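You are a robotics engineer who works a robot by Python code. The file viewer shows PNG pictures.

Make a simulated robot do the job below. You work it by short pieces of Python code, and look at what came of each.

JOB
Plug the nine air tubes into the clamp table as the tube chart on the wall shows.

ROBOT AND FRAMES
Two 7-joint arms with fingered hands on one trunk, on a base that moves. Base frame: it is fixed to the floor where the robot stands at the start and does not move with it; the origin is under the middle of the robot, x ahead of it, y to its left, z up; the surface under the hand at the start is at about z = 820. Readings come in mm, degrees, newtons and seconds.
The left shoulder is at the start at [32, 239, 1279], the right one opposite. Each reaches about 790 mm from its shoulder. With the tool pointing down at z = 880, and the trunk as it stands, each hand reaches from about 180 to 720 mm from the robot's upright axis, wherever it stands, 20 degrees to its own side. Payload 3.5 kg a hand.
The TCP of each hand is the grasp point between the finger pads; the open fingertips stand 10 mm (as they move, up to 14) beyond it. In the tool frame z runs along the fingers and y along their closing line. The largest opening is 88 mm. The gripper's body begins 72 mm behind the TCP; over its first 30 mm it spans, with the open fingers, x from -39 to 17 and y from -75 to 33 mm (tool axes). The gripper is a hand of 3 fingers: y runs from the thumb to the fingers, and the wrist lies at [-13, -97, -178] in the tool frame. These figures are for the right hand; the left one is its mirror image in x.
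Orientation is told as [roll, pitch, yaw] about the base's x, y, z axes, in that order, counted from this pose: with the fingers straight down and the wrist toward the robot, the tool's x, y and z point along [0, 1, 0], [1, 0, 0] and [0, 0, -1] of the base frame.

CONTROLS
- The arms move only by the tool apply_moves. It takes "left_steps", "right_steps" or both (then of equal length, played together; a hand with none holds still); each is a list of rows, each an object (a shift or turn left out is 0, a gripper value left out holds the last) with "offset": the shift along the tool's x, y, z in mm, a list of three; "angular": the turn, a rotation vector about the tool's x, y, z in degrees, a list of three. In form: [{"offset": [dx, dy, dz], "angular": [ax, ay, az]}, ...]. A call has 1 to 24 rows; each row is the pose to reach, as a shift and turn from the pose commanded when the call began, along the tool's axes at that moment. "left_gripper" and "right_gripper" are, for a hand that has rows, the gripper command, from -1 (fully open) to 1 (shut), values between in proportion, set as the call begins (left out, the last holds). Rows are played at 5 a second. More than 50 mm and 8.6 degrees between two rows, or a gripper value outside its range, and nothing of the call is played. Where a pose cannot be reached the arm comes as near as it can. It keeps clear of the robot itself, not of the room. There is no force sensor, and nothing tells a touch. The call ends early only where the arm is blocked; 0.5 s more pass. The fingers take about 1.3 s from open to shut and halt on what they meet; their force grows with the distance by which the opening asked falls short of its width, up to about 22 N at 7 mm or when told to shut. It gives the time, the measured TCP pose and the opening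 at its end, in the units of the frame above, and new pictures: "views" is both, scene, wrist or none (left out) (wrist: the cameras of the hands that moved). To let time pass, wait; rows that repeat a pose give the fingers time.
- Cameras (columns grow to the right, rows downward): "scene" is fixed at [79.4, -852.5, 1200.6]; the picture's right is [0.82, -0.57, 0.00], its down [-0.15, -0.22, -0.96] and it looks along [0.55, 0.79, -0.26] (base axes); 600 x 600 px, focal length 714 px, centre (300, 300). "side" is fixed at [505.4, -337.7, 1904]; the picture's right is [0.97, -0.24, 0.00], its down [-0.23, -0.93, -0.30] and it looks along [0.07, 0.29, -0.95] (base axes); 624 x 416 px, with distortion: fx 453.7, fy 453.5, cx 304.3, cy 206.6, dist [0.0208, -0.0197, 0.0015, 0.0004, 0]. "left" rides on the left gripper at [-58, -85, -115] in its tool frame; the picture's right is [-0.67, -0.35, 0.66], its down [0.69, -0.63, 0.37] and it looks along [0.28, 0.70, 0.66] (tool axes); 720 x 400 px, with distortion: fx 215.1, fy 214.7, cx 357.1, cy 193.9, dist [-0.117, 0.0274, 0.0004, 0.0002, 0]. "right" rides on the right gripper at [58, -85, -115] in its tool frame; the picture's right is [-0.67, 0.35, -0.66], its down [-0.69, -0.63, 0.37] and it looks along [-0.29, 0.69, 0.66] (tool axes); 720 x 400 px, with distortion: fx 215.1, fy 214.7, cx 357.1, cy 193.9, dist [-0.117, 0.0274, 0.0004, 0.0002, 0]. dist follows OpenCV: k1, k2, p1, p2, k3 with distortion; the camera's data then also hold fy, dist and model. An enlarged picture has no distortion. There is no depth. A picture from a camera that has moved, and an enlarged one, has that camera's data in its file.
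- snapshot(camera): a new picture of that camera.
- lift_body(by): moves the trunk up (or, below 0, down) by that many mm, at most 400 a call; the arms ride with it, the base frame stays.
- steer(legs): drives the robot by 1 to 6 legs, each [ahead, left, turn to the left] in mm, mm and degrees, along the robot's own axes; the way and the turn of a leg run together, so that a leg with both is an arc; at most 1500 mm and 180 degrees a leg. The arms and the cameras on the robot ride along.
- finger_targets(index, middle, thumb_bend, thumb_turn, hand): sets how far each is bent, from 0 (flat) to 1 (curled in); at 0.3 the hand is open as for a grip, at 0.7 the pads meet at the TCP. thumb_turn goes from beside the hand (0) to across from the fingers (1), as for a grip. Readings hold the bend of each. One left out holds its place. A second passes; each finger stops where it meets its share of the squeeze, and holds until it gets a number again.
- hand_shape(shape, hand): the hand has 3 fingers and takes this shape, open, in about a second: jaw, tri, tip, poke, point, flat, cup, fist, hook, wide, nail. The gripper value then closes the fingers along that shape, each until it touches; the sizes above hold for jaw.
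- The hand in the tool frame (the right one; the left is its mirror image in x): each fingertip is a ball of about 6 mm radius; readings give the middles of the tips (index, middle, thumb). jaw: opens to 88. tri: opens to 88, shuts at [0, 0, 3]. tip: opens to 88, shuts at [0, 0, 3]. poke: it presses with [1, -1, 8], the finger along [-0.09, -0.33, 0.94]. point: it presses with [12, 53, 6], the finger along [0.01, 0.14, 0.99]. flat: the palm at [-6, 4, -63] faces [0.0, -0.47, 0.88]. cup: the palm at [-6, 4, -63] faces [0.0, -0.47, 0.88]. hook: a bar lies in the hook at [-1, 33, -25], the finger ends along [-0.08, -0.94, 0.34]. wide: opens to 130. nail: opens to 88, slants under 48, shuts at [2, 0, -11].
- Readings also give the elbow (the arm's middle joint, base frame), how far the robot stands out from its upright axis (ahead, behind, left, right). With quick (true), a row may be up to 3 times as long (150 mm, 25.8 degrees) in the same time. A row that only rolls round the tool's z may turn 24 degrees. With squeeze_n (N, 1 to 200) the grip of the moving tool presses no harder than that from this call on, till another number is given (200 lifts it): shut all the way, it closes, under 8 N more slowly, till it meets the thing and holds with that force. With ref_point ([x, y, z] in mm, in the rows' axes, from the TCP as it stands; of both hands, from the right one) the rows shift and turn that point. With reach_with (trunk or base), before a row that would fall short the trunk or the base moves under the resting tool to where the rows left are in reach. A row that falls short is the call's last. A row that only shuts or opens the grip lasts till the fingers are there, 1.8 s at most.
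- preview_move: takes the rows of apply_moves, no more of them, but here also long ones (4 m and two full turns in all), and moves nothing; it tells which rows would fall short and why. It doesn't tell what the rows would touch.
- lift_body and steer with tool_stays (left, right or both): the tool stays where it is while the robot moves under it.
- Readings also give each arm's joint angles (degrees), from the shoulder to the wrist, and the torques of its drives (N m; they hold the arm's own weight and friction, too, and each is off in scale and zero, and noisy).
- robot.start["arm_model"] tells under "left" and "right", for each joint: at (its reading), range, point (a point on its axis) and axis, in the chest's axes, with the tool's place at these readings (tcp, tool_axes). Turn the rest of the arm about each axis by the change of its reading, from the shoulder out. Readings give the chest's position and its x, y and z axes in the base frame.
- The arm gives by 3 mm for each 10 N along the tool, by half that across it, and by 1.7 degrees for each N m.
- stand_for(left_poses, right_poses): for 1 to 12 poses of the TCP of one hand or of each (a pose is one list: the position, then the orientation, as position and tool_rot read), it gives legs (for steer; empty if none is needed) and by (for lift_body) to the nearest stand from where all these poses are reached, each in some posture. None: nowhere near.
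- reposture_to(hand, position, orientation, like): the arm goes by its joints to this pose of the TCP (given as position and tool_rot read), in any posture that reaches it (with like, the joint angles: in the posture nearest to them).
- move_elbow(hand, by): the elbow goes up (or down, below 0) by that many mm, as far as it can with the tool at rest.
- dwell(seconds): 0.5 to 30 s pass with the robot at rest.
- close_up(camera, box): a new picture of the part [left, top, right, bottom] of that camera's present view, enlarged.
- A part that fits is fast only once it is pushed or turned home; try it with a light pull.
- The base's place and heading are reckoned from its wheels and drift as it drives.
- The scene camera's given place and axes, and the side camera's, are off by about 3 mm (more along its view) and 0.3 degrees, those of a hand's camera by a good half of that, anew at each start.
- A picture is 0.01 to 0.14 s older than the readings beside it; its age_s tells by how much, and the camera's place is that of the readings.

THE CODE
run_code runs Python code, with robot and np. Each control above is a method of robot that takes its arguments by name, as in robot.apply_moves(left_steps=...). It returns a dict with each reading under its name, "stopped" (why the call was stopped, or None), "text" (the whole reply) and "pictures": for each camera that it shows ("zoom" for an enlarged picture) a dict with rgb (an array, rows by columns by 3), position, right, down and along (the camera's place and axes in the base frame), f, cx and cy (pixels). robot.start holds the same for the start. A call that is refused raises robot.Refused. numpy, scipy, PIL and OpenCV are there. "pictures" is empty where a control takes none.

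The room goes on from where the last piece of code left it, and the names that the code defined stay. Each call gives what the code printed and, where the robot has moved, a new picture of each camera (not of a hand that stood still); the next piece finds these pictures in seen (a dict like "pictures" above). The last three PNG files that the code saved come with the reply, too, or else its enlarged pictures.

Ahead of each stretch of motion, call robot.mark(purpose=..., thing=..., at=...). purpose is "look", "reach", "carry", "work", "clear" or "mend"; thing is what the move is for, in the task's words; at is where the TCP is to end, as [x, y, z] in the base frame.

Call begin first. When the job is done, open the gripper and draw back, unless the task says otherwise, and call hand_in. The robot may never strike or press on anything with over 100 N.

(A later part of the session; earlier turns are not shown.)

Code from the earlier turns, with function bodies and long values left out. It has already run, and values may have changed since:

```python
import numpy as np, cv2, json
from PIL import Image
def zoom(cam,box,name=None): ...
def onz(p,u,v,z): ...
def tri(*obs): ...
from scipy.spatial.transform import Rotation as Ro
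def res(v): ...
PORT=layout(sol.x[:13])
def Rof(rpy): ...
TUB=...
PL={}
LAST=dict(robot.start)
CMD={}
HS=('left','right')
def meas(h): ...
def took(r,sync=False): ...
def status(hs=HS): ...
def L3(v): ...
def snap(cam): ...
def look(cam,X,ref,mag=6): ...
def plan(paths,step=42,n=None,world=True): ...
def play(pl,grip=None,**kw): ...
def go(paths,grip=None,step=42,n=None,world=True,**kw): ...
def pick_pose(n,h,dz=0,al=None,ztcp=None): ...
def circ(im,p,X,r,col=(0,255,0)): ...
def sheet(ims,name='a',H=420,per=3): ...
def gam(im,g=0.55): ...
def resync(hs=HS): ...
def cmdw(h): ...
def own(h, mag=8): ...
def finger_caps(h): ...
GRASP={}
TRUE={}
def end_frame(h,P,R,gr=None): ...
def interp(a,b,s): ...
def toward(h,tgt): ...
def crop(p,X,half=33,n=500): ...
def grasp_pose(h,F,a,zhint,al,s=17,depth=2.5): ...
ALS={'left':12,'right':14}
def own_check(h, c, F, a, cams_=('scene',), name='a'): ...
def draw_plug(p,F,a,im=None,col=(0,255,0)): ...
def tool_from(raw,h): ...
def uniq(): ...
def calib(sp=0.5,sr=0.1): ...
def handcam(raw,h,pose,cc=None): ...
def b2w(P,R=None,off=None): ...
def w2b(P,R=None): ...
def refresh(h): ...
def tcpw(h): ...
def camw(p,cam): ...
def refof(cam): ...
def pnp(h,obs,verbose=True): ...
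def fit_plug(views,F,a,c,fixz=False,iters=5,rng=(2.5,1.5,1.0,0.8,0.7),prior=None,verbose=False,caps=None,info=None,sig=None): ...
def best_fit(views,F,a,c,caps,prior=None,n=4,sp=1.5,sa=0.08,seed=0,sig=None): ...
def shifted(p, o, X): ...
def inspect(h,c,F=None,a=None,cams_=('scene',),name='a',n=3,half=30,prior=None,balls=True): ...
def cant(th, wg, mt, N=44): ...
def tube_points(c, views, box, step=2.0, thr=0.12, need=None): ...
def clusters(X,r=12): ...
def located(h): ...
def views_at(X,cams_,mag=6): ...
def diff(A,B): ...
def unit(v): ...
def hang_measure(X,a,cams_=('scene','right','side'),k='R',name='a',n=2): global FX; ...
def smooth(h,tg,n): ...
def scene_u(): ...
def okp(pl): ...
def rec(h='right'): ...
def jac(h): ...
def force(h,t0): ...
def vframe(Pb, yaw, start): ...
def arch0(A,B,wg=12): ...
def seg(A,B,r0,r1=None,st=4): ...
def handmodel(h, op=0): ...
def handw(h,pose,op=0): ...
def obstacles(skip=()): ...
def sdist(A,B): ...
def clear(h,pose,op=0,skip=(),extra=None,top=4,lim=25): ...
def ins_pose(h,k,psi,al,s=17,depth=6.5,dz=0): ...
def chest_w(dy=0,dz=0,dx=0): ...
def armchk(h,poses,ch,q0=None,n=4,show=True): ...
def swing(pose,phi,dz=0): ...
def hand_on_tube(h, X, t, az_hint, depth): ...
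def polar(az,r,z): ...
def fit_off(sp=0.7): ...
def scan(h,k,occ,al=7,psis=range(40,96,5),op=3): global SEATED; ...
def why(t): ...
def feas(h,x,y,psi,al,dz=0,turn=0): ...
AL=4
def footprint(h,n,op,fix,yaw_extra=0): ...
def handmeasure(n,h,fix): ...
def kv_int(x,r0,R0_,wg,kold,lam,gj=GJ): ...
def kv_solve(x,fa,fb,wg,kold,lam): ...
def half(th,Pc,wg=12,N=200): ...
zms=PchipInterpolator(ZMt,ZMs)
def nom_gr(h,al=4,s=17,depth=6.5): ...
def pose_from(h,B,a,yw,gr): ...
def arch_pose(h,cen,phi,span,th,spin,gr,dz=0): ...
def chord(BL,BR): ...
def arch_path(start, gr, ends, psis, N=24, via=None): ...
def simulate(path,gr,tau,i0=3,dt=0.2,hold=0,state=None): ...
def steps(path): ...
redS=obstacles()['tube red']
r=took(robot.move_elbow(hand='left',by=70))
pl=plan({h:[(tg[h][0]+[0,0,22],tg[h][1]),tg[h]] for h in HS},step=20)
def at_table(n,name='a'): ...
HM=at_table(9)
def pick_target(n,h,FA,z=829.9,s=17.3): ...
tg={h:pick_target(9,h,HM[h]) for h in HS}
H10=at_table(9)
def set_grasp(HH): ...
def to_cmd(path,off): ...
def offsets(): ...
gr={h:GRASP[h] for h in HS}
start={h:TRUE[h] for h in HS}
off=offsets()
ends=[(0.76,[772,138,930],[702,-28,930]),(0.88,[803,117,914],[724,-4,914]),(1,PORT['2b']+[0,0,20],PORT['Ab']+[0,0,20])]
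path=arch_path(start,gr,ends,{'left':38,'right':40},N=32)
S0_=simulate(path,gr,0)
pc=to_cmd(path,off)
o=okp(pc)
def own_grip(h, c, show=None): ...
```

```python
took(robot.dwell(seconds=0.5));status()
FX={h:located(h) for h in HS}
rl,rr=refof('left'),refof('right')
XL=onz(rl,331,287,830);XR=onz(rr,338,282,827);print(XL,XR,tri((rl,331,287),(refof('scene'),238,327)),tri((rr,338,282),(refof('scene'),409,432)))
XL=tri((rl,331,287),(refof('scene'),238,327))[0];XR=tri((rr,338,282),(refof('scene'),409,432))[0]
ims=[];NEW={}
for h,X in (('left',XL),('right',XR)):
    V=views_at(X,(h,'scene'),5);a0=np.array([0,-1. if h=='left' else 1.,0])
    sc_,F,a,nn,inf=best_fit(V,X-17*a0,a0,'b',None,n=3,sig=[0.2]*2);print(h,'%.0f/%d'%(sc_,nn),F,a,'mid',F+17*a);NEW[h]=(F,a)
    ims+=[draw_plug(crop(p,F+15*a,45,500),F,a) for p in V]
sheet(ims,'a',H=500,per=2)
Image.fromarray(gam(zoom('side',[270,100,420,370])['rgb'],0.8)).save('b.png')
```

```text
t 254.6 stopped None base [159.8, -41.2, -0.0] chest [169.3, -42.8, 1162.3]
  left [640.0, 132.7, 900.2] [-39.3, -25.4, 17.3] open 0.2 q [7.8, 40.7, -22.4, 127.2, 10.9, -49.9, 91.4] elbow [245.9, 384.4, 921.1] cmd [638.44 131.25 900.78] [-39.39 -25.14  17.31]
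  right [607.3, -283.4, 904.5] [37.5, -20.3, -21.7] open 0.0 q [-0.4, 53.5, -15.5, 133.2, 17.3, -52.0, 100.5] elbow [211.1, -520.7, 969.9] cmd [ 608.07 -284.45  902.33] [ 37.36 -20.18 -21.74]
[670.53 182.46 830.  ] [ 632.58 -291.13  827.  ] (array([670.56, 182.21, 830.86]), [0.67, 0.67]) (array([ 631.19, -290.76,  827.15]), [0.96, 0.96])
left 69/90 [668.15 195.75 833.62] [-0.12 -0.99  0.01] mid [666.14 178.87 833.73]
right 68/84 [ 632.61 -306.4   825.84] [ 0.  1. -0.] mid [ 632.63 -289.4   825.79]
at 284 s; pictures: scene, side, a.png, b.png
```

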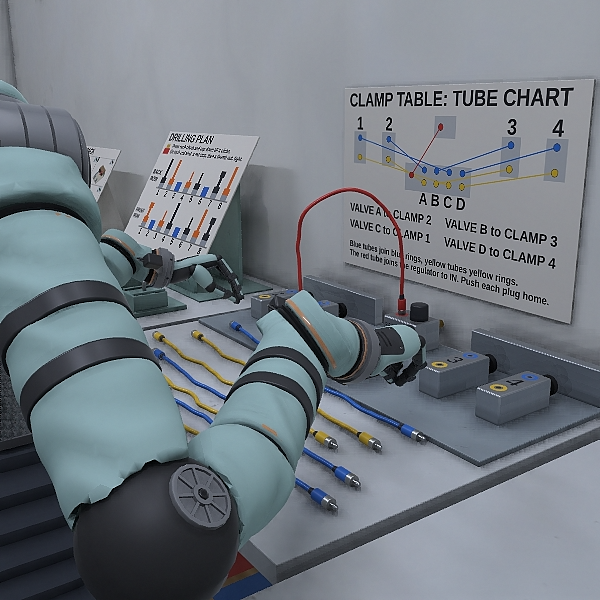

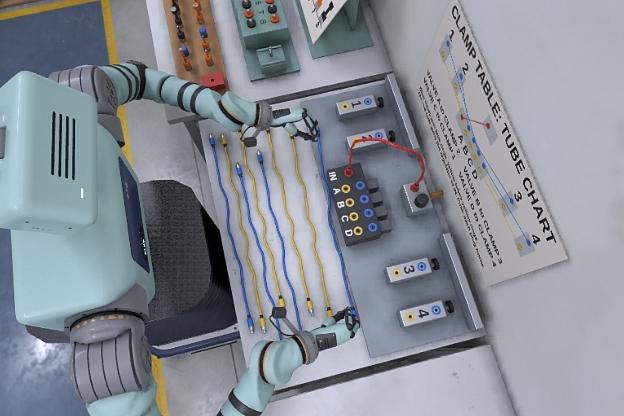

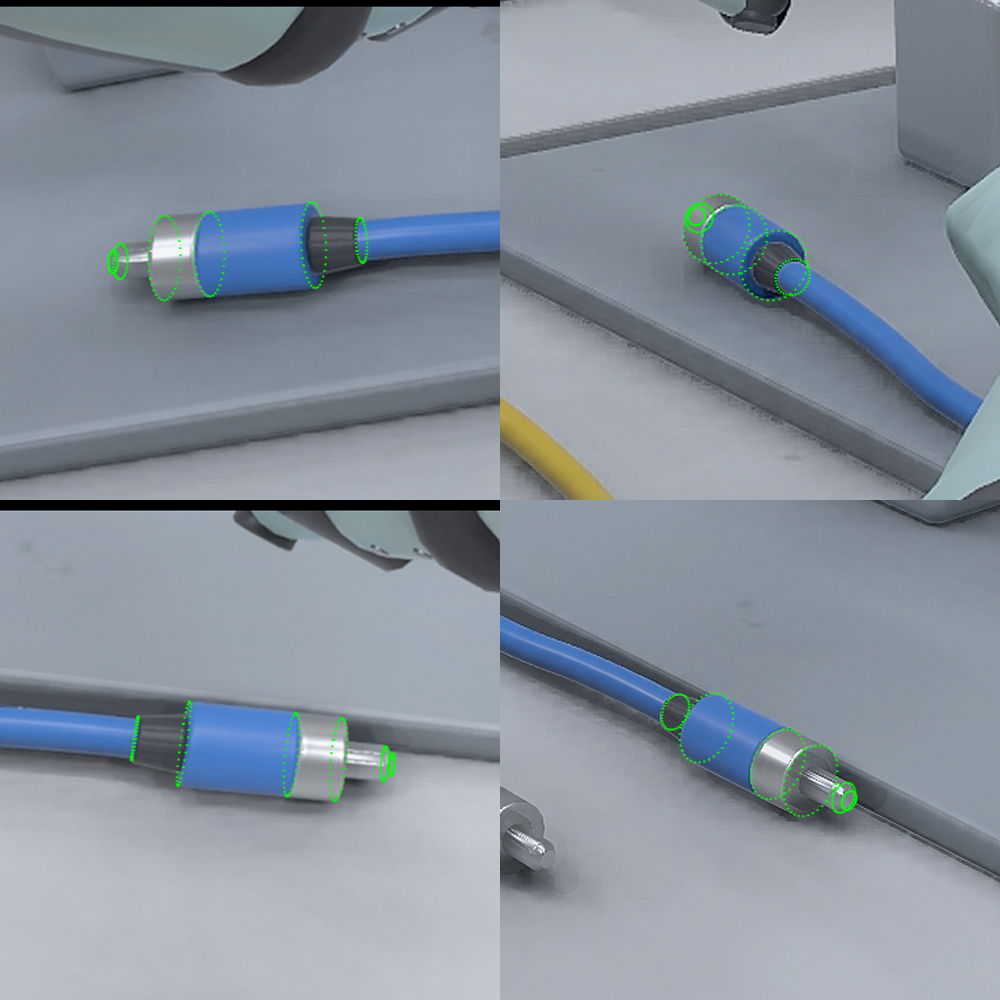

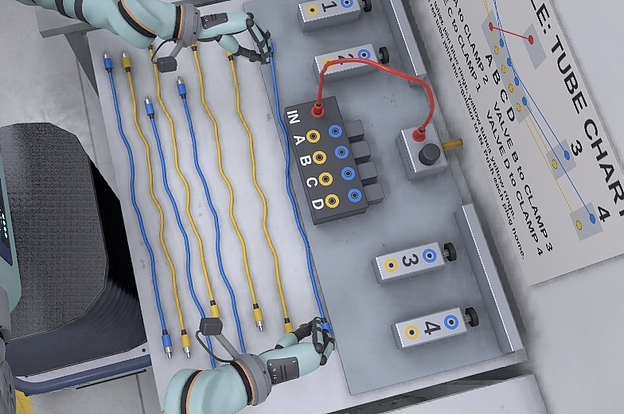

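```python
class Rod:
    # chain of n links between two clamped ends; lengths in units of L, moments in EI/L
    def __init__(s,fa,fb,tau=1.0,wg=12,n=24,wav=4.0,seed=0,gj=0.8,ground=822.5,obst=None):
        s.n=n;s.tau=tau;s.wg=wg;s.ground=ground;s.obst=obst;rg=np.random.default_rng(seed)
        A,B=fa[0],fb[0];d=B-A;t=unit(d);nx=unit(np.cross(t,[0,0,1.]));u=np.linspace(0,1,n+1)
        w=sum(rg.normal()*np.sin(np.pi*k*u+rg.uniform(0,6)) for k in (5,7,9))*np.minimum(1,np.sin(np.pi*u)*2.5)**2;w=w/(np.std(w)+1e-9)*wav*0.7
        Pn=A+u[:,None]*d+w[:,None]*nx;D=np.diff(Pn,axis=0);s.l=np.linalg.norm(D,axis=1);s.L=s.l.sum();s.l=s.l/s.L
        Rs=[fa[1]]
        for v in D: v=unit(v);Rp=Rs[-1];Rs.append(Ro.from_rotvec(np.cross(Rp[:,2],v)).as_matrix()@Rp if True else 0);Rs[-1]=Ro.from_rotvec(np.cross(Rs[-1][:,2],v)).as_matrix()@Rs[-1]
        Rs.append(fb[1]);s.q0=np.array([Ro.from_matrix(a.T@b).as_rotvec() for a,b in zip(Rs,Rs[1:])]);s.q=s.q0.copy()
        k=np.full(n+1,float(n));k[0]=k[-1]=2*n;s.K=(k[:,None]*[1,1,gj]).ravel();s.lam=np.zeros(6)
    def fk(s,fa):
        Rl=Ro.from_rotvec(s.q).as_matrix();R=fa[1];Rs=[];P=[fa[0]/s.L];Rb=[]
        for i in range(s.n+1):
            Rb.append(R);R=R@Rl[i];Rs.append(R)
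            if i<s.n: P.append(P[-1]+R[:,2]*s.l[i])
        return np.array(P),np.array(Rs),0.5*(np.array(Rb)+np.array(Rs))
    def step(s,fa,fb,dt):
        P,Rs,Ax=s.fk(fa);n=s.n;Ax=Ax.transpose(0,2,1)
        Jn=np.cross(Ax[None],(P[:,None,None,:]-P[None,:,None,:]))*(np.arange(n+1)[:,None]>np.arange(n+1)[None,:])[:,:,None,None]
        Jn=Jn.reshape(n+1,-1,3);g=-s.wg/n*Jn[:,:,2].sum(0)+0.5*s.wg/n*Jn[-1,:,2]-s.K*(s.q-s.q0).ravel();H=np.diag(s.K*(1+s.tau/dt))
        pen=s.ground/s.L-P[:,2];on=(pen>0)&(np.arange(n+1)>0)&(np.arange(n+1)<n);kc=2e4
        if on.any():
            Jz=Jn[on][:,:,2];g=g+kc*pen[on]@Jz;H=H+kc*Jz.T@Jz
            for ax in (0,1): H=H+(10/dt)*Jn[on][:,:,ax].T@Jn[on][:,:,ax]
        if s.obst is not None:
            for fr_ in (0,0.33,0.67):
                Pm=P[:-1]*(1-fr_)+P[1:]*fr_;Jm=Jn[:-1]*(1-fr_)+Jn[1:]*fr_;Dv=Pm[:,None]*s.L-s.obst[None];dd=np.linalg.norm(Dv,axis=2);j=dd.argmin(1);dm=dd[np.arange(n),j]
                for i in np.where(dm<9)[0]:
                    nv=Dv[i,j[i]]/dm[i];Jv=Jm[i]@nv;g=g+3e3*(9-dm[i])/s.L*Jv;H=H+3e3*np.outer(Jv,Jv)
        Jc=np.vstack([Jn[-1].T,Ax.reshape(-1,3).T]);c=np.r_[fb[0]/s.L-P[-1],Ro.from_matrix(fb[1]@Rs[-1].T).as_rotvec()]
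        Hi=np.linalg.solve(H,np.c_[g,Jc.T]);lam=np.linalg.solve(Jc@Hi[:,1:]+np.diag([4e-5]*3+[1e-6]*3),c-Jc@Hi[:,0]);s.q=s.q+(Hi[:,0]+Hi[:,1:]@lam).reshape(-1,3);s.lam=lam
        s.P=P*s.L;s.mR=-lam[3:];fl=lam[:3]
        Fx=np.zeros((n+1,3));Fx[1:-1,2]=-s.wg/n;Fx[-1,2]=-0.5*s.wg/n;Fx[on,2]+=kc*(pen[on]-Jn[on][:,:,2]@(Hi[:,0]+Hi[:,1:]@lam))
        s.mL=lam[3:]+np.cross(P[-1]-P[0],fl)+np.cross(P-P[0],Fx).sum(0);s.f=fl
def run_rod(start,path,gr,hold=8,sub=10,err=0,rod=None,**kw):
    fr=[tuple(end_frame(h,*start[h],gr[h]) for h in HS)]+[(end_frame('left',*l,gr['left']),end_frame('right',*r,gr['right'])) for l,r in zip(path['left'],path['right'])]
    rod=rod or Rod(*fr[0],**kw);fr+=[fr[-1]]*hold;out=[];N=len(path['left'])
    for i in range(1,len(fr)):
        for k in range(1,sub+1):
            fa=interp(fr[i-1][0],fr[i][0],k/sub);fb=interp(fr[i-1][1],fr[i][1],k/sub);fb=(fb[0]+[0,err*min(1,(i-1+k/sub)/3),0],fb[1]);rod.step(fa,fb,0.2/sub)
        j=min(i,N)-1;mid=rod.P[rod.n//2]-0.5*(rod.P[0]+rod.P[-1]);out.append(dict(mL=path['left'][j][1].T@rod.mL,mR=path['right'][j][1].T@rod.mR,mid=mid,f=np.linalg.norm(rod.f),P=rod.P.copy()))
    return out
p11={h:path[h][:11] for h in HS};import time
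for tau in (0.15,2.0):
    t_=time.time();o=run_rod(start,p11,gr,tau=tau);print('tau',tau,round(time.time()-t_,1))
    for i in (1,3,5,7,9,10,12,15,18): print('  ',i,'L',o[i]['mL'].round(1),'R',o[i]['mR'].round(1),'mid',o[i]['mid'].round(0),'f %.0f'%o[i]['f'])
```

```text
tau 0.15 0.4
   1 L [-0.   1.2 -0.1] R [ 0.1 -1.2 -0.2] mid [ 6. -0. -6.] f 10
   3 L [-0.   1.2 -0.3] R [ 0.1 -1.2  0.2] mid [11. -0. -2.] f 53
   5 L [-0.   0.5 -0.8] R [ 0.  -0.5  0.6] mid [27. -1. 24.] f 34
   7 L [ 0.   0.4 -0.4] R [-0.  -0.4 -0.1] mid [19. -1. 55.] f 21
   9 L [ 0.1  0.3 -0.2] R [-0.  -0.3 -0.3] mid [13. -1. 78.] f 18
   10 L [ 0.1  0.2 -0.1] R [-0.1 -0.3 -0.3] mid [11. -1. 90.] f 18
   12 L [ 0.1  0.2 -0.2] R [-0.1 -0.2 -0.3] mid [11. -2. 91.] f 17
   15 L [ 0.1  0.2 -0.2] R [-0.1 -0.2 -0.3] mid [11. -2. 91.] f 17
   18 L [ 0.1  0.2 -0.2] R [-0.1 -0.2 -0.3] mid [11. -2. 91.] f 17
tau 2.0 0.4
   1 L [-0.   1.7 -0.4] R [ 0.1 -1.7 -0.6] mid [ 6. -0.  4.] f 20
   3 L [ 0.   0.9 -0.4] R [ 0.1 -0.9 -0.6] mid [ 8. -0. 13.] f 66
   5 L [ 0.1 -1.1 -0.7] R [ 0.   1.2 -0.1] mid [10. -0. 33.] f 85
   7 L [ 0.3  0.4 -0.2] R [ 0.  -0.4 -0.9] mid [11. -0. 56.] f 36
   9 L [0.6 0.4 0.7] R [-0.1 -0.5 -0.7] mid [10. -0. 78.] f 28
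   10 L [0.8 0.2 0.7] R [-0.1 -0.4 -0.7] mid [ 9. -1. 89.] f 27
   12 L [ 0.1  0.2 -0.2] R [-0.1 -0.2 -0.3] mid [10. -1. 90.] f 17
   15 L [ 0.1  0.2 -0.2] R [-0.1 -0.2 -0.3] mid [10. -1. 90.] f 17
   18 L [ 0.1  0.2 -0.2] R [-0.1 -0.2 -0.3] mid [10. -1. 90.] f 17
at 284 s; pictures: none, as the robot has not moved
```

```python
PL[9,'left']=NEW['left'];PL[9,'right']=NEW['right']
n=5;AL=4
tg={h:pick_pose(n,h,al=AL,ztcp=872) for h in HS}
mid={h:(0.5*(cmdw(h)[0]+tg[h][0])+[0,0,15],interp(cmdw(h),tg[h],0.6)[1]) for h in HS}
pl=plan({h:[mid[h],tg[h]] for h in HS},step=34);o=okp(pl);print(o)
print([clear(h,b2w(*p),op=6,top=1,lim=15) for h in HS for p in pl[h]])
if o[0]:
    robot.mark(purpose='mend',thing='blue tube (both plugs), after the slip',at=L3(pl['left'][-1][0]))
    play(pl,grip={h:0.5 for h in HS});status()
    ims=[];HM={}
    for h in HS:
        fix,k=located(h);print(h,k,'TRUE-cmd',(TRUE[h][0]-cmdw(h)[0]).round(1));F2,a2,im=handmeasure(n,h,fix);HM[h]=(F2,a2);ims+=[im,footprint(h,n,6,fix)]
    sheet(ims,'a',H=400,per=4)
```

```text
(False, "left hand would fall short: row 9, 10 (row 9: the arm would meet the robot's body; short by 13.0 mm and 3.0 degrees; the last pose is in reach with the trunk moved by 50.0 mm; with reach_with the robot looks for a place from which the rows are in reach)")
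[[], [], [], [], [], [], [], [], [], [], [], [], [], [], [], [], [], [], [], []]
at 286 s; pictures: scene, side
```

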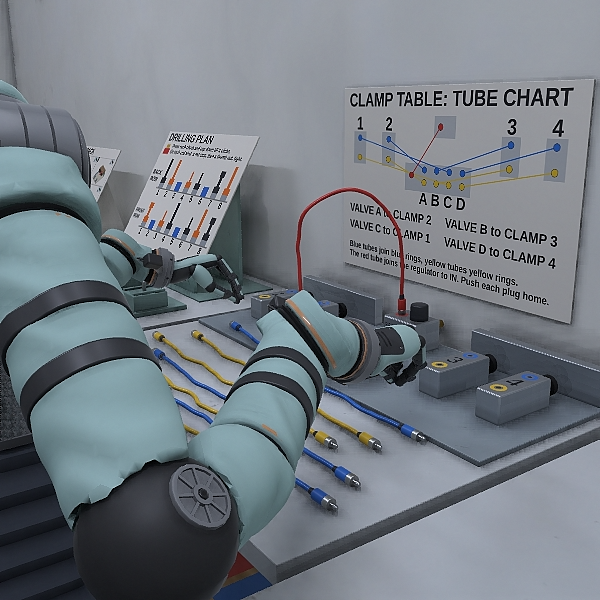

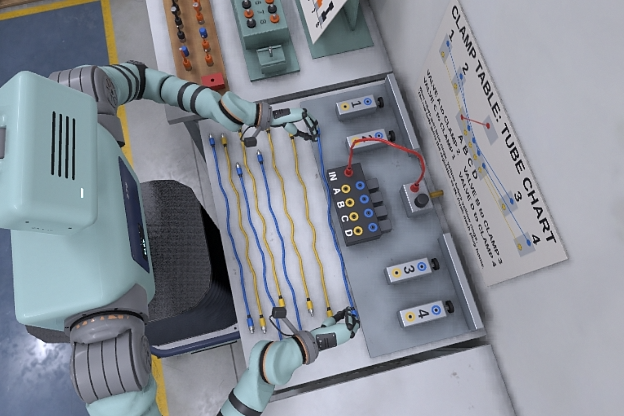

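```python
offs={h:CMD[h][0]-meas(h)[0] for h in HS}
robot.mark(purpose='mend',thing='blue tube (both plugs), after the slip',at=L3(w2b(tg['left'][0])))
r=took(robot.lift_body(by=45));print(r['stopped']);resync()
tg={h:pick_pose(n,h,al=AL,ztcp=856) for h in HS}
mid={h:(0.4*cmdw(h)[0]+0.6*tg[h][0]+[0,0,5],interp(cmdw(h),tg[h],0.75)[1]) for h in HS}
pl=plan({h:[mid[h],tg[h]] for h in HS},step=34);o=okp(pl);print(o)
if o[0]:
    play(pl,grip={h:0.5 for h in HS});status()
    ims=[];HM={}
    for h in HS:
        fix,k=located(h);print(h,k,'TRUE-cmd',(TRUE[h][0]-cmdw(h)[0]).round(1));F2,a2,im=handmeasure(n,h,fix);HM[h]=(F2,a2);ims+=[im,footprint(h,n,6,fix)]
    sheet(ims,'a',H=400,per=4)
```

```text
None
(True, 'every row is in reach')
t 291.8 stopped None base [159.8, -41.2, -0.0] chest [154.7, -42.6, 1209.0]
  left [501.4, 144.2, 858.0] [3.9, -0.2, -0.1] open 21.8 q [-0.4, 23.6, -26.1, 135.7, 31.3, -109.7, 67.5] elbow [193.9, 306.2, 923.9] cmd [504.29 145.08 856.5 ] [ 4.    0.   -0.08]
  right [503.3, -324.1, 858.5] [-3.8, 0.1, 0.1] open 21.4 q [-4.3, 49.3, -18.2, 135.9, 42.3, -91.4, 69.7] elbow [183.9, -503.8, 1000.7] cmd [ 503.42 -324.57  856.5 ] [-4.    0.   -0.12]
left 7 TRUE-cmd [-2.1 -0.6  1.2]
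   n [37] med 0.04 off [0. 0.]
5 left hand-cam minus known [-0.28  0.26 -0.  ] yaw 0.2 vs -0.2
right 4 TRUE-cmd [-0.5  0.3  1.8]
   n [37] med 0.05 off [-0.  0.]
5 right hand-cam minus known [ 0.23 -0.25  0.  ] yaw -0.5 vs -0.2
at 292 s; pictures: scene, right, left, side, a.png
```

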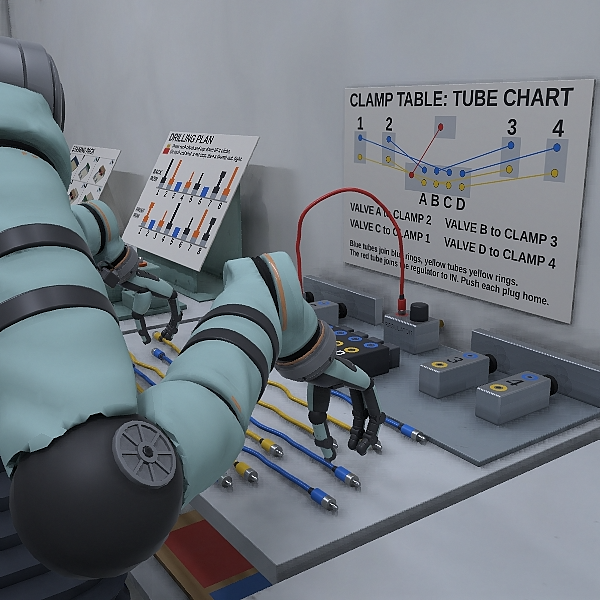

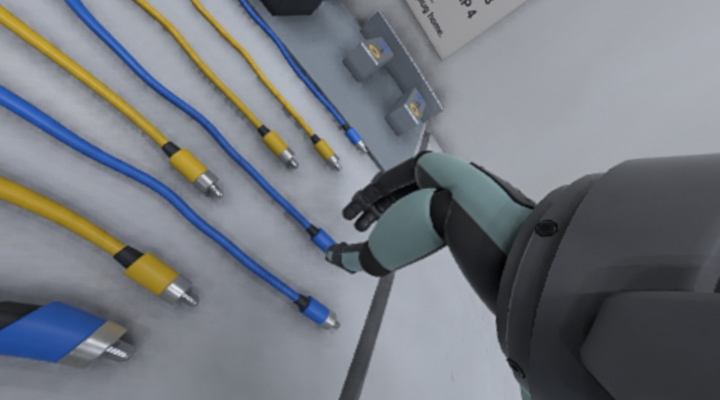

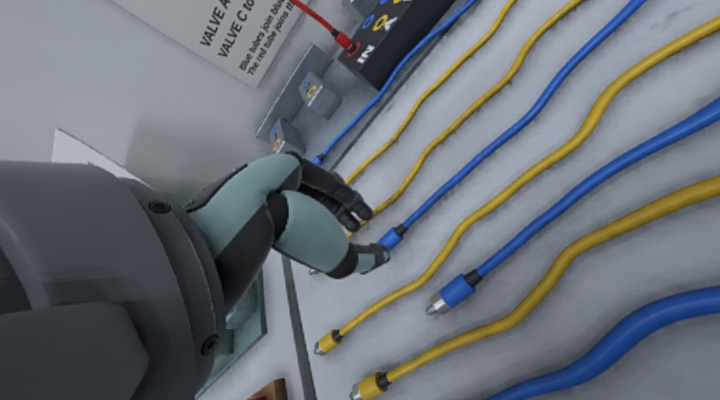

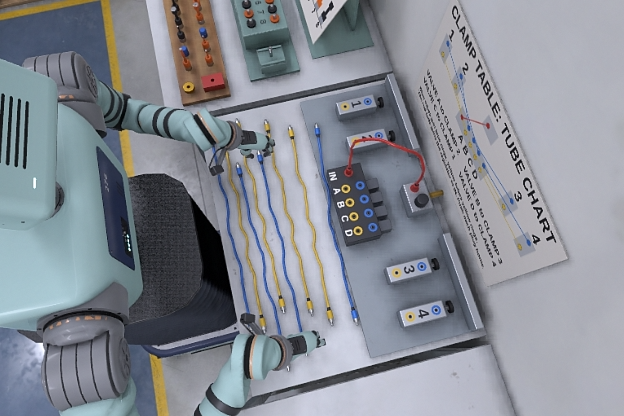

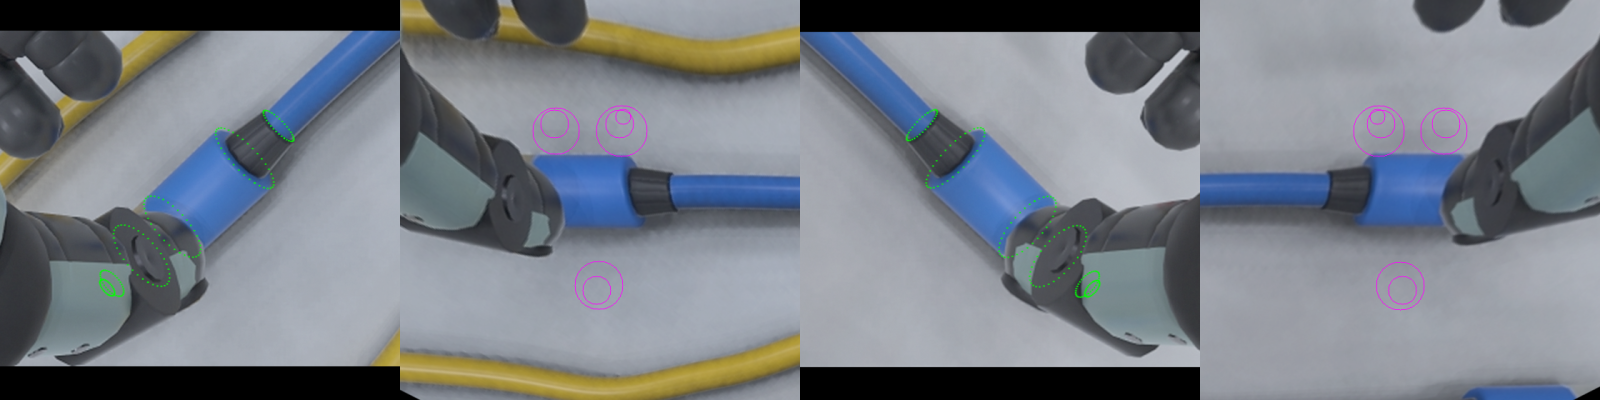

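```python
tg={h:pick_target(n,h,HM[h],z=833.5) for h in HS}
go({h:[(tg[h][0]+[0,0,10],tg[h][1]),tg[h]] for h in HS},step=12)
HM=at_table(n,None);T0={h:np.array(LAST[h+'_joint torques']) for h in HS}
tg={h:pick_target(n,h,HM[h],z=829.6) for h in HS}
play({h:[w2b(tg[h][0]+[0,0,2],tg[h][1]),w2b(*tg[h])] for h in HS});print('table force',{h:force(h,T0[h]) for h in HS})
play({h:[CMD[h]] for h in HS},grip={h:1 for h in HS},squeeze_n=6);print('table force',{h:force(h,T0[h]) for h in HS})
H5=at_table(n,None)
def quick(label=''):
    Z={h:own(h,8) for h in HS};Z['scene']=snap('scene');Z['info']=(label,LAST['time_s'],[LAST[h+'_opening'] for h in HS],[LAST[h+'_fingertips'] for h in HS],[LAST[h+'_bend'] for h in HS]);return Z
LOG=[quick('closed')]
V=[look('scene',tcpw(h)[0],refof('scene'),8)[1] for h in HS]
sheet([gam(LOG[0][h]['rgb'],0.7) for h in HS]+[crop(p,tcpw(h)[0],30,700)['rgb'] for p,h in zip(V,HS)],'a',H=450,per=2)
```

```text
left 2 TCP [507.2 145.5 832.6] plug moved [-0.5 -0.4 -0. ] s 15.3 yz [-2.1  6.8] side -0.3 open 21.8 [[-5.3, 16.6, 3.1], [10.1, 17.6, 3.0], [0.3, -18.4, 2.9]]
right 0 TCP [ 503.7 -324.5  831.5] plug moved [-1.   0.4  0. ] s 16.7 yz [-1.   5.6] side -0.2 open 21.4 [[4.9, 16.8, 3.5], [-9.5, 17.0, 2.8], [0.0, -18.1, 3.5]]
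table force {'left': array([ 1.4, -0.4, -1.4]), 'right': array([ 0.9, -0.1, -1.7])}
table force {'left': array([ 1.6, -0.1, -1.8]), 'right': array([-0.1, -0.2, -0.7])}
left 2 TCP [504.8 142.8 831.2] plug moved [-0.2  0.2 -0. ] s 18.7 yz [0.6 5.3] side 0.9 open 10.5 [[-4.8, 10.8, 2.0], [8.3, 12.0, 2.6], [0.3, -9.7, 1.7]]
right 0 TCP [ 504.  -325.1  831.8] plug moved [ 1.5 -2.6  0. ] s 19.1 yz [1.4 6. ] side 1.6 open 8.3 [[4.8, 10.9, 3.2], [-8.8, 10.6, 4.6], [0.3, -9.0, 3.1]]
at 295 s; pictures: scene, right, left, side, a.png
```

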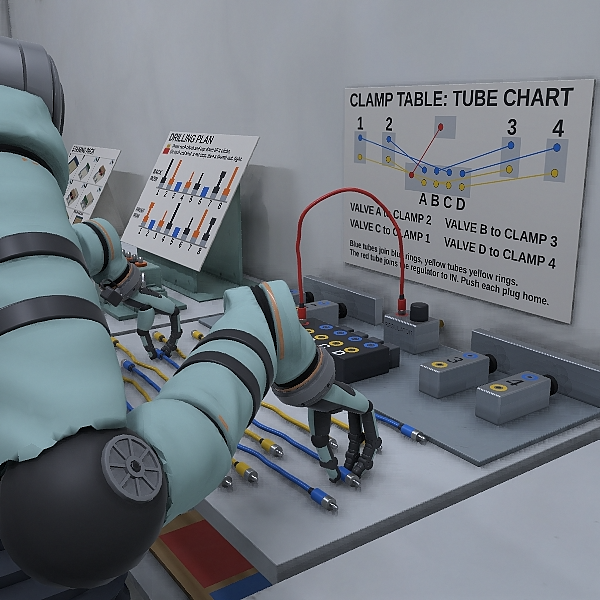

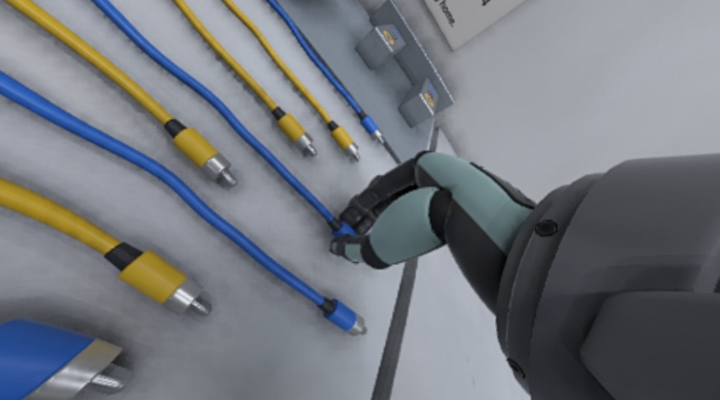

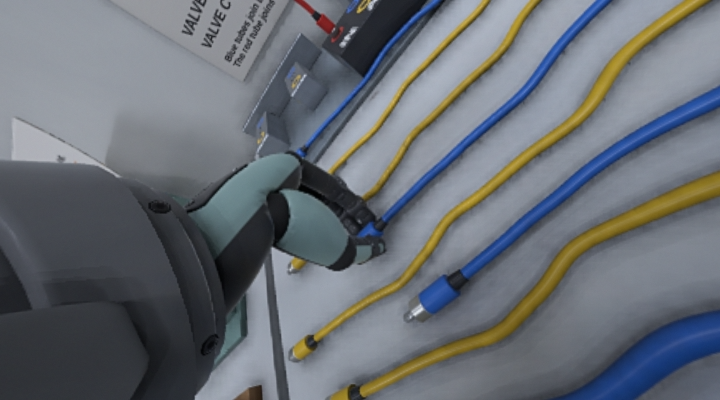

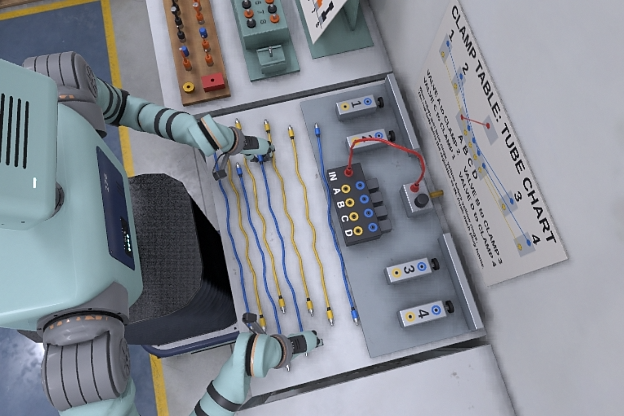

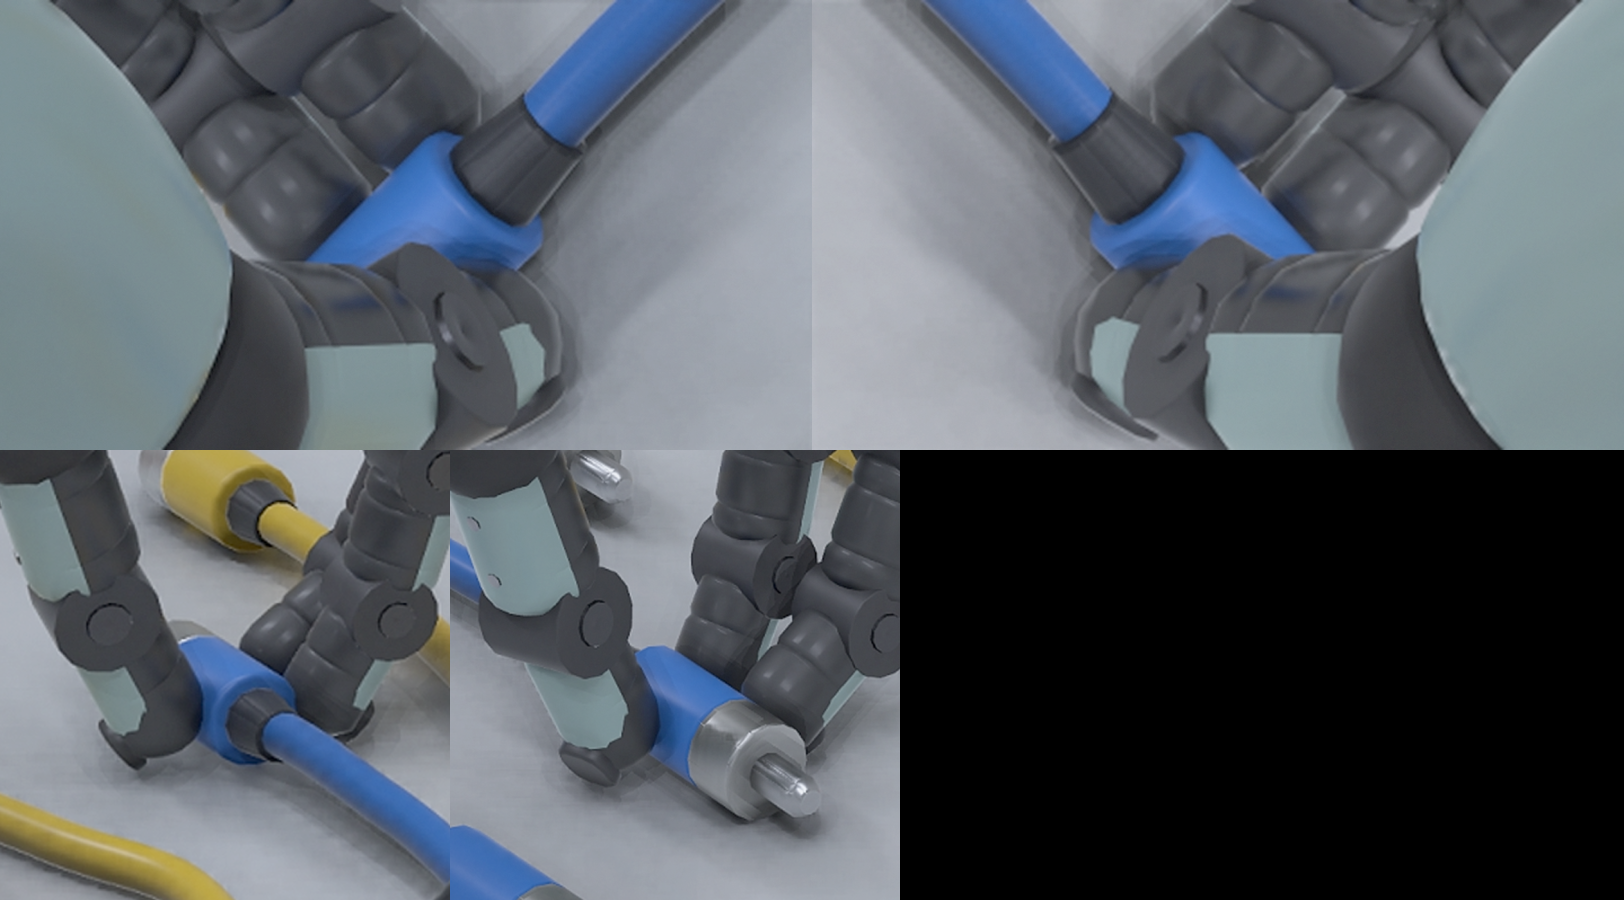

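```python
gr={h:nom_gr(h,4,18.8,5.4) for h in HS}
for h in HS: GRASP[h]=gr[h]
start={h:pose_from(h,PL[n,h][0]+34*PL[n,h][1],PL[n,h][1],np.array([1.,0,0]),gr[h]) for h in HS}
off={h:(cmdw(h)[0]-start[h][0],start[h][1].T@cmdw(h)[1]) for h in HS};print({h:(off[h][0].round(1),np.degrees(Ro.from_matrix(off[h][1]).as_rotvec()).round(1)) for h in HS})
c0,ph0,sp0=chord(*[PL[n,h][0]+34*PL[n,h][1] for h in HS]);print(c0,ph0,sp0)
def low_rows(ths,dz=0):
    out={h:[] for h in HS}
    for t in ths:
        z=max(826+0.35*t+1.5,824.8+43*np.sin(np.radians(t)))+dz
        for h in HS: out[h].append(arch_pose(h,np.array([c0[0],c0[1],z]),ph0,sp0*float(zms(t)),t,0,gr[h]))
    return out
pa=low_rows([1,3,5.5,8,10.5,13,16,19,22,26,30,35,40])
o=run_rod(start,pa,gr,tau=0.2)
for i in range(0,13,2): print(i,o[i]['mL'].round(1),o[i]['mR'].round(1),o[i]['mid'].round(0),round(o[i]['f']))
pc=to_cmd(pa,off)
robot.mark(purpose='carry',thing='blue tube to valve A and clamp 2',at=L3(w2b(PORT['Ab']+[0,0,30])))
play({h:pc[h][:4] for h in HS});LOG.append(quick('th8'))
play({h:pc[h][4:7] for h in HS});LOG.append(quick('th16'))
def showlog(L,name='a'):
    ims=[]
    for Z in L:
        print(Z['info']);ims+=[gam(Z[h]['rgb'],0.7) for h in HS]+[cv2.resize(Z['scene']['rgb'][300:520,100:460],None,fx=2,fy=2,interpolation=cv2.INTER_CUBIC)]
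    sheet(ims,name,H=330,per=3)
showlog(LOG)
```

```text
{'left': (array([-0.3,  0.3, -2. ]), array([-0.1,  0. , -0.1])), 'right': (array([-0.3, -1.3, -1.5]), array([ 0. , -0.1,  0.2]))}
[504.64 -90.18 825.9 ] -0.21795685972015558 435.6584808986075
0 [0. 1. 0.] [-0. -1.  0.] [ 5. -0. -5.] 8
2 [ 0.   1.3 -0. ] [-0.  -1.3 -0. ] [ 5. -0. -4.] 26
4 [-0.   0.9 -0.1] [ 0.  -0.9  0. ] [ 6. -0. -1.] 83
6 [-0.1 -0.7 -0.4] [-0.   0.7  0.5] [13. -0. 23.] 57
8 [-0.   0.1 -0.1] [-0.  -0.1  0.1] [11.  0. 50.] 25
10 [-0.   0.1 -0.1] [-0.  -0.1  0. ] [ 8.  0. 70.] 21
12 [-0.   0.1 -0. ] [-0.  -0.1  0. ] [ 6.  1. 91.] 19
('closed', 294.8, [10.5, 8.3], [[[-4.8, 10.8, 2.0], [8.3, 12.0, 2.6], [0.3, -9.7, 1.7]], [[4.8, 10.9, 3.2], [-8.8, 10.6, 4.6], [0.3, -9.0, 3.1]]], [[0.66, 0.65, 0.66, 1.0], [0.65, 0.65, 0.67, 1.0]])
('th8', 296.1, [9.2, 7.4], [[[-4.8, 10.8, 2.0], [9.3, 11.7, 2.6], [-1.0, -9.9, 1.8]], [[4.8, 10.9, 3.2], [-8.8, 10.6, 4.6], [0.3, -9.0, 3.1]]], [[0.66, 0.66, 0.66, 1.0], [0.66, 0.66, 0.67, 1.0]])
('th16', 297.2, [9.2, 8.2], [[[-4.8, 10.8, 2.0], [9.3, 11.7, 2.6], [-0.2, -9.5, 2.0]], [[4.8, 10.9, 3.2], [-9.5, 9.8, 4.3], [0.3, -9.0, 3.1]]], [[0.66, 0.66, 0.66, 1.0], [0.66, 0.66, 0.67, 1.0]])
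at 297 s; pictures: scene, right, left, side, a.png
```

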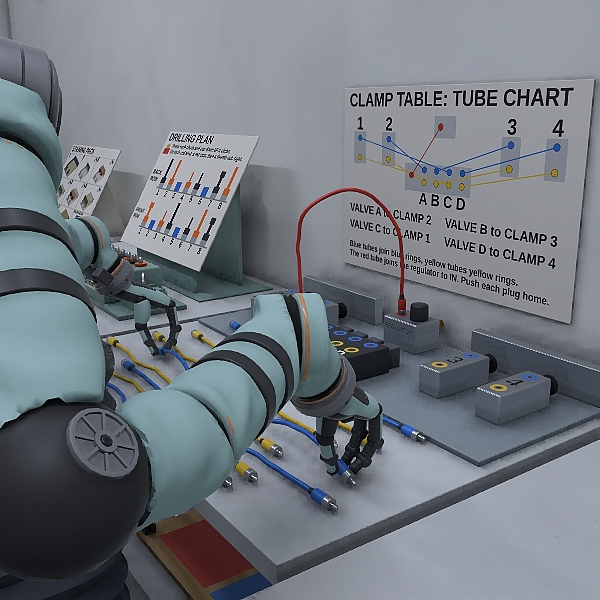

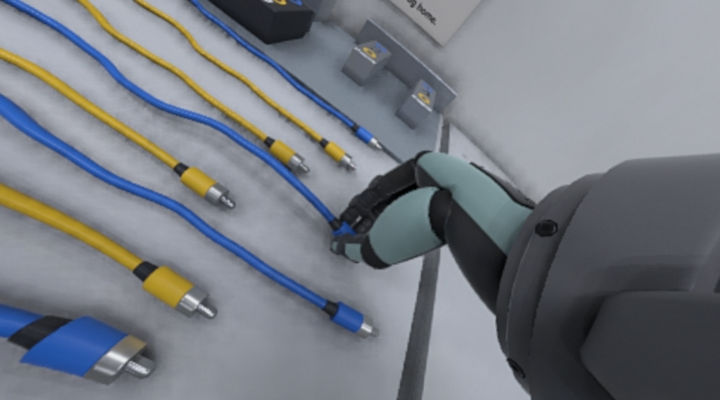

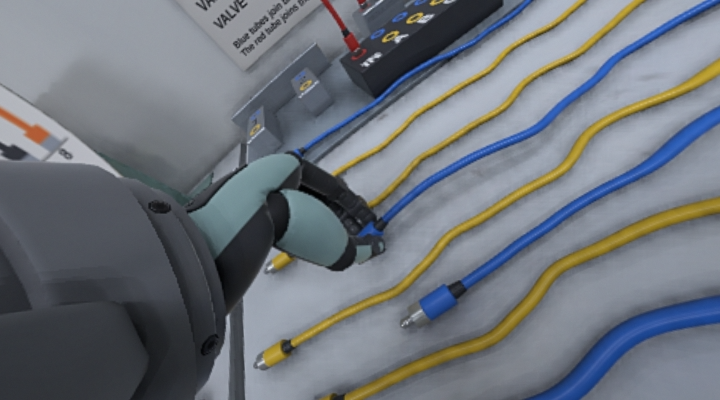

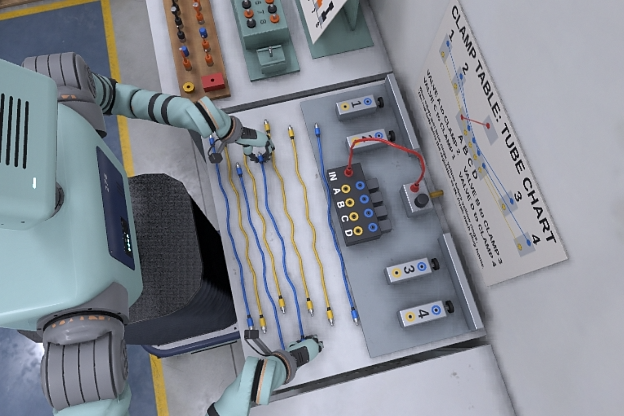

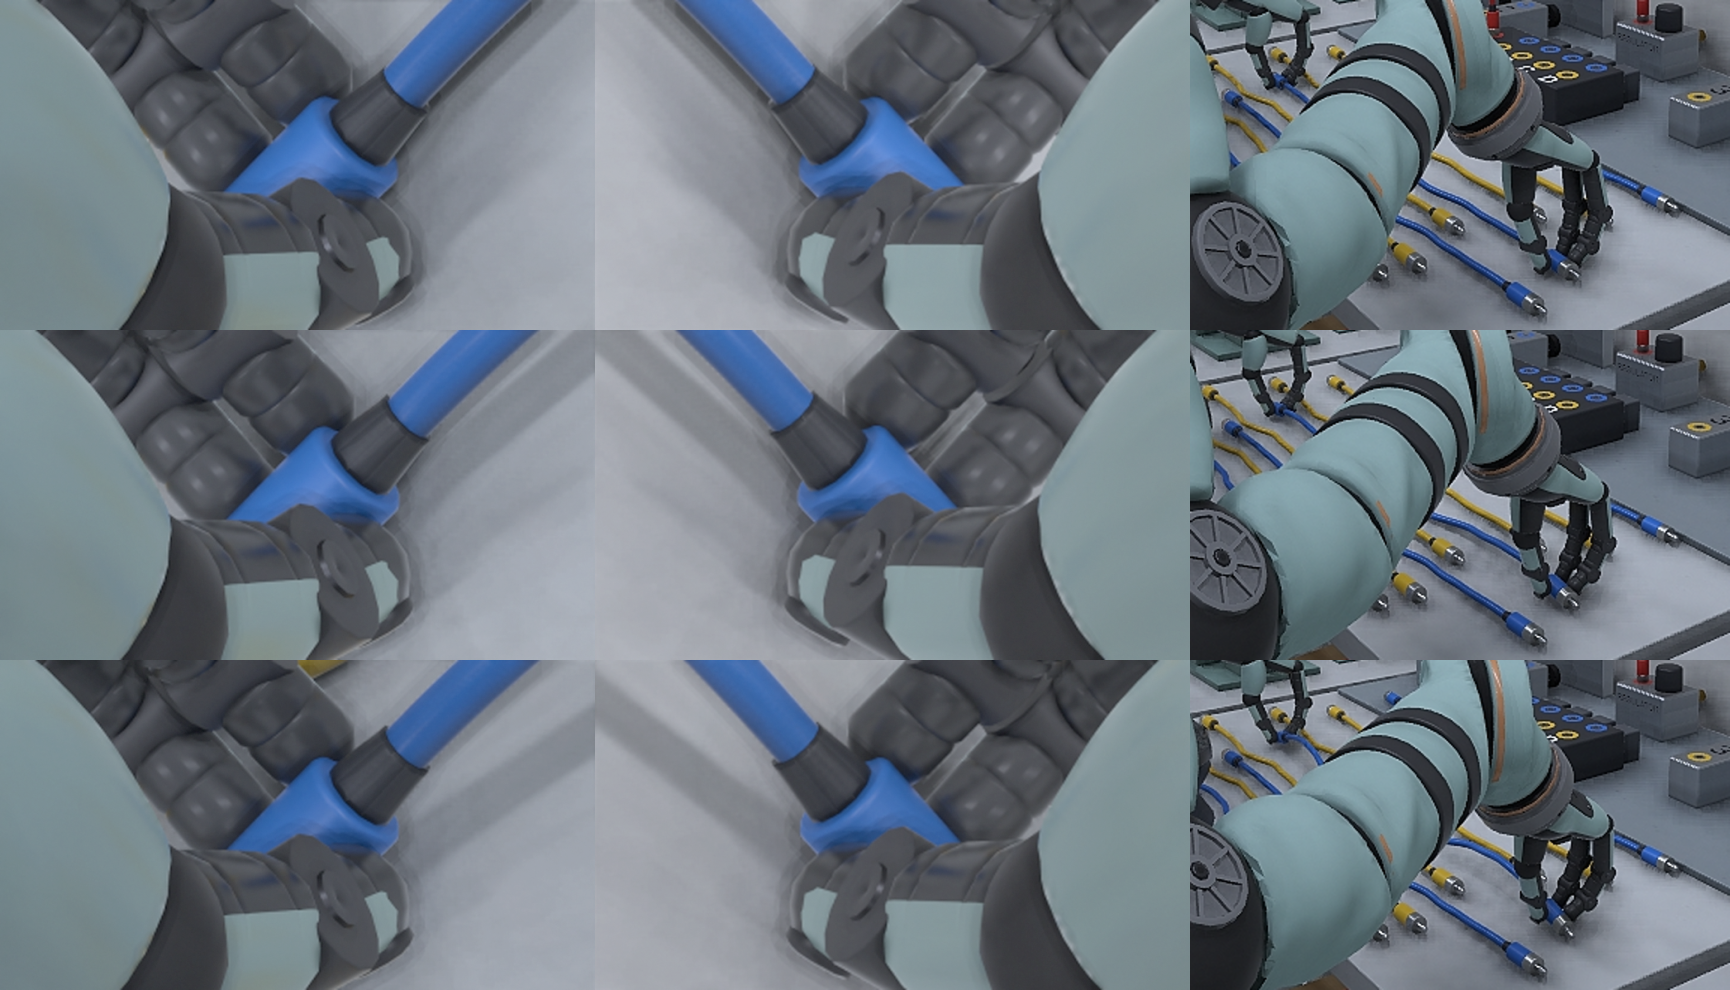

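```python
def profile(c,box,cams_=('side','left','right','scene'),need=3,mags=None,step=1.5,name='a'):
    X=np.array([np.mean(b) for b in box]);V=[]
    for cam in cams_:
        if cam in HS: V.append(camw(refresh(cam),cam))
        else: V.append(look(cam,X,refof(cam),1.6)[1])
    Xs=tube_points(c,V,box,step=step,need=need,thr=0.1);return Xs,V
Xs,V=profile('b',[[485,535],[-305,125],[818,900]],cams_=('side','left','right'))
for y in range(-300,125,25):
    m=np.abs(Xs[:,1]-y)<4
    if m.sum(): print(y,np.median(Xs[m],0).round(0)[[0,2]],m.sum(),end=' | ')
sheet([cv2.resize(gam(V[1]['rgb'],0.8),None,fx=2,fy=2),cv2.resize(gam(V[2]['rgb'],0.8),None,fx=2,fy=2)],'a',H=800,per=1)
```

```text
-125 [507. 820.] 14 | -100 [509. 824.] 186 | -75 [509. 824.] 188 |
at 297 s; pictures: a.png
```

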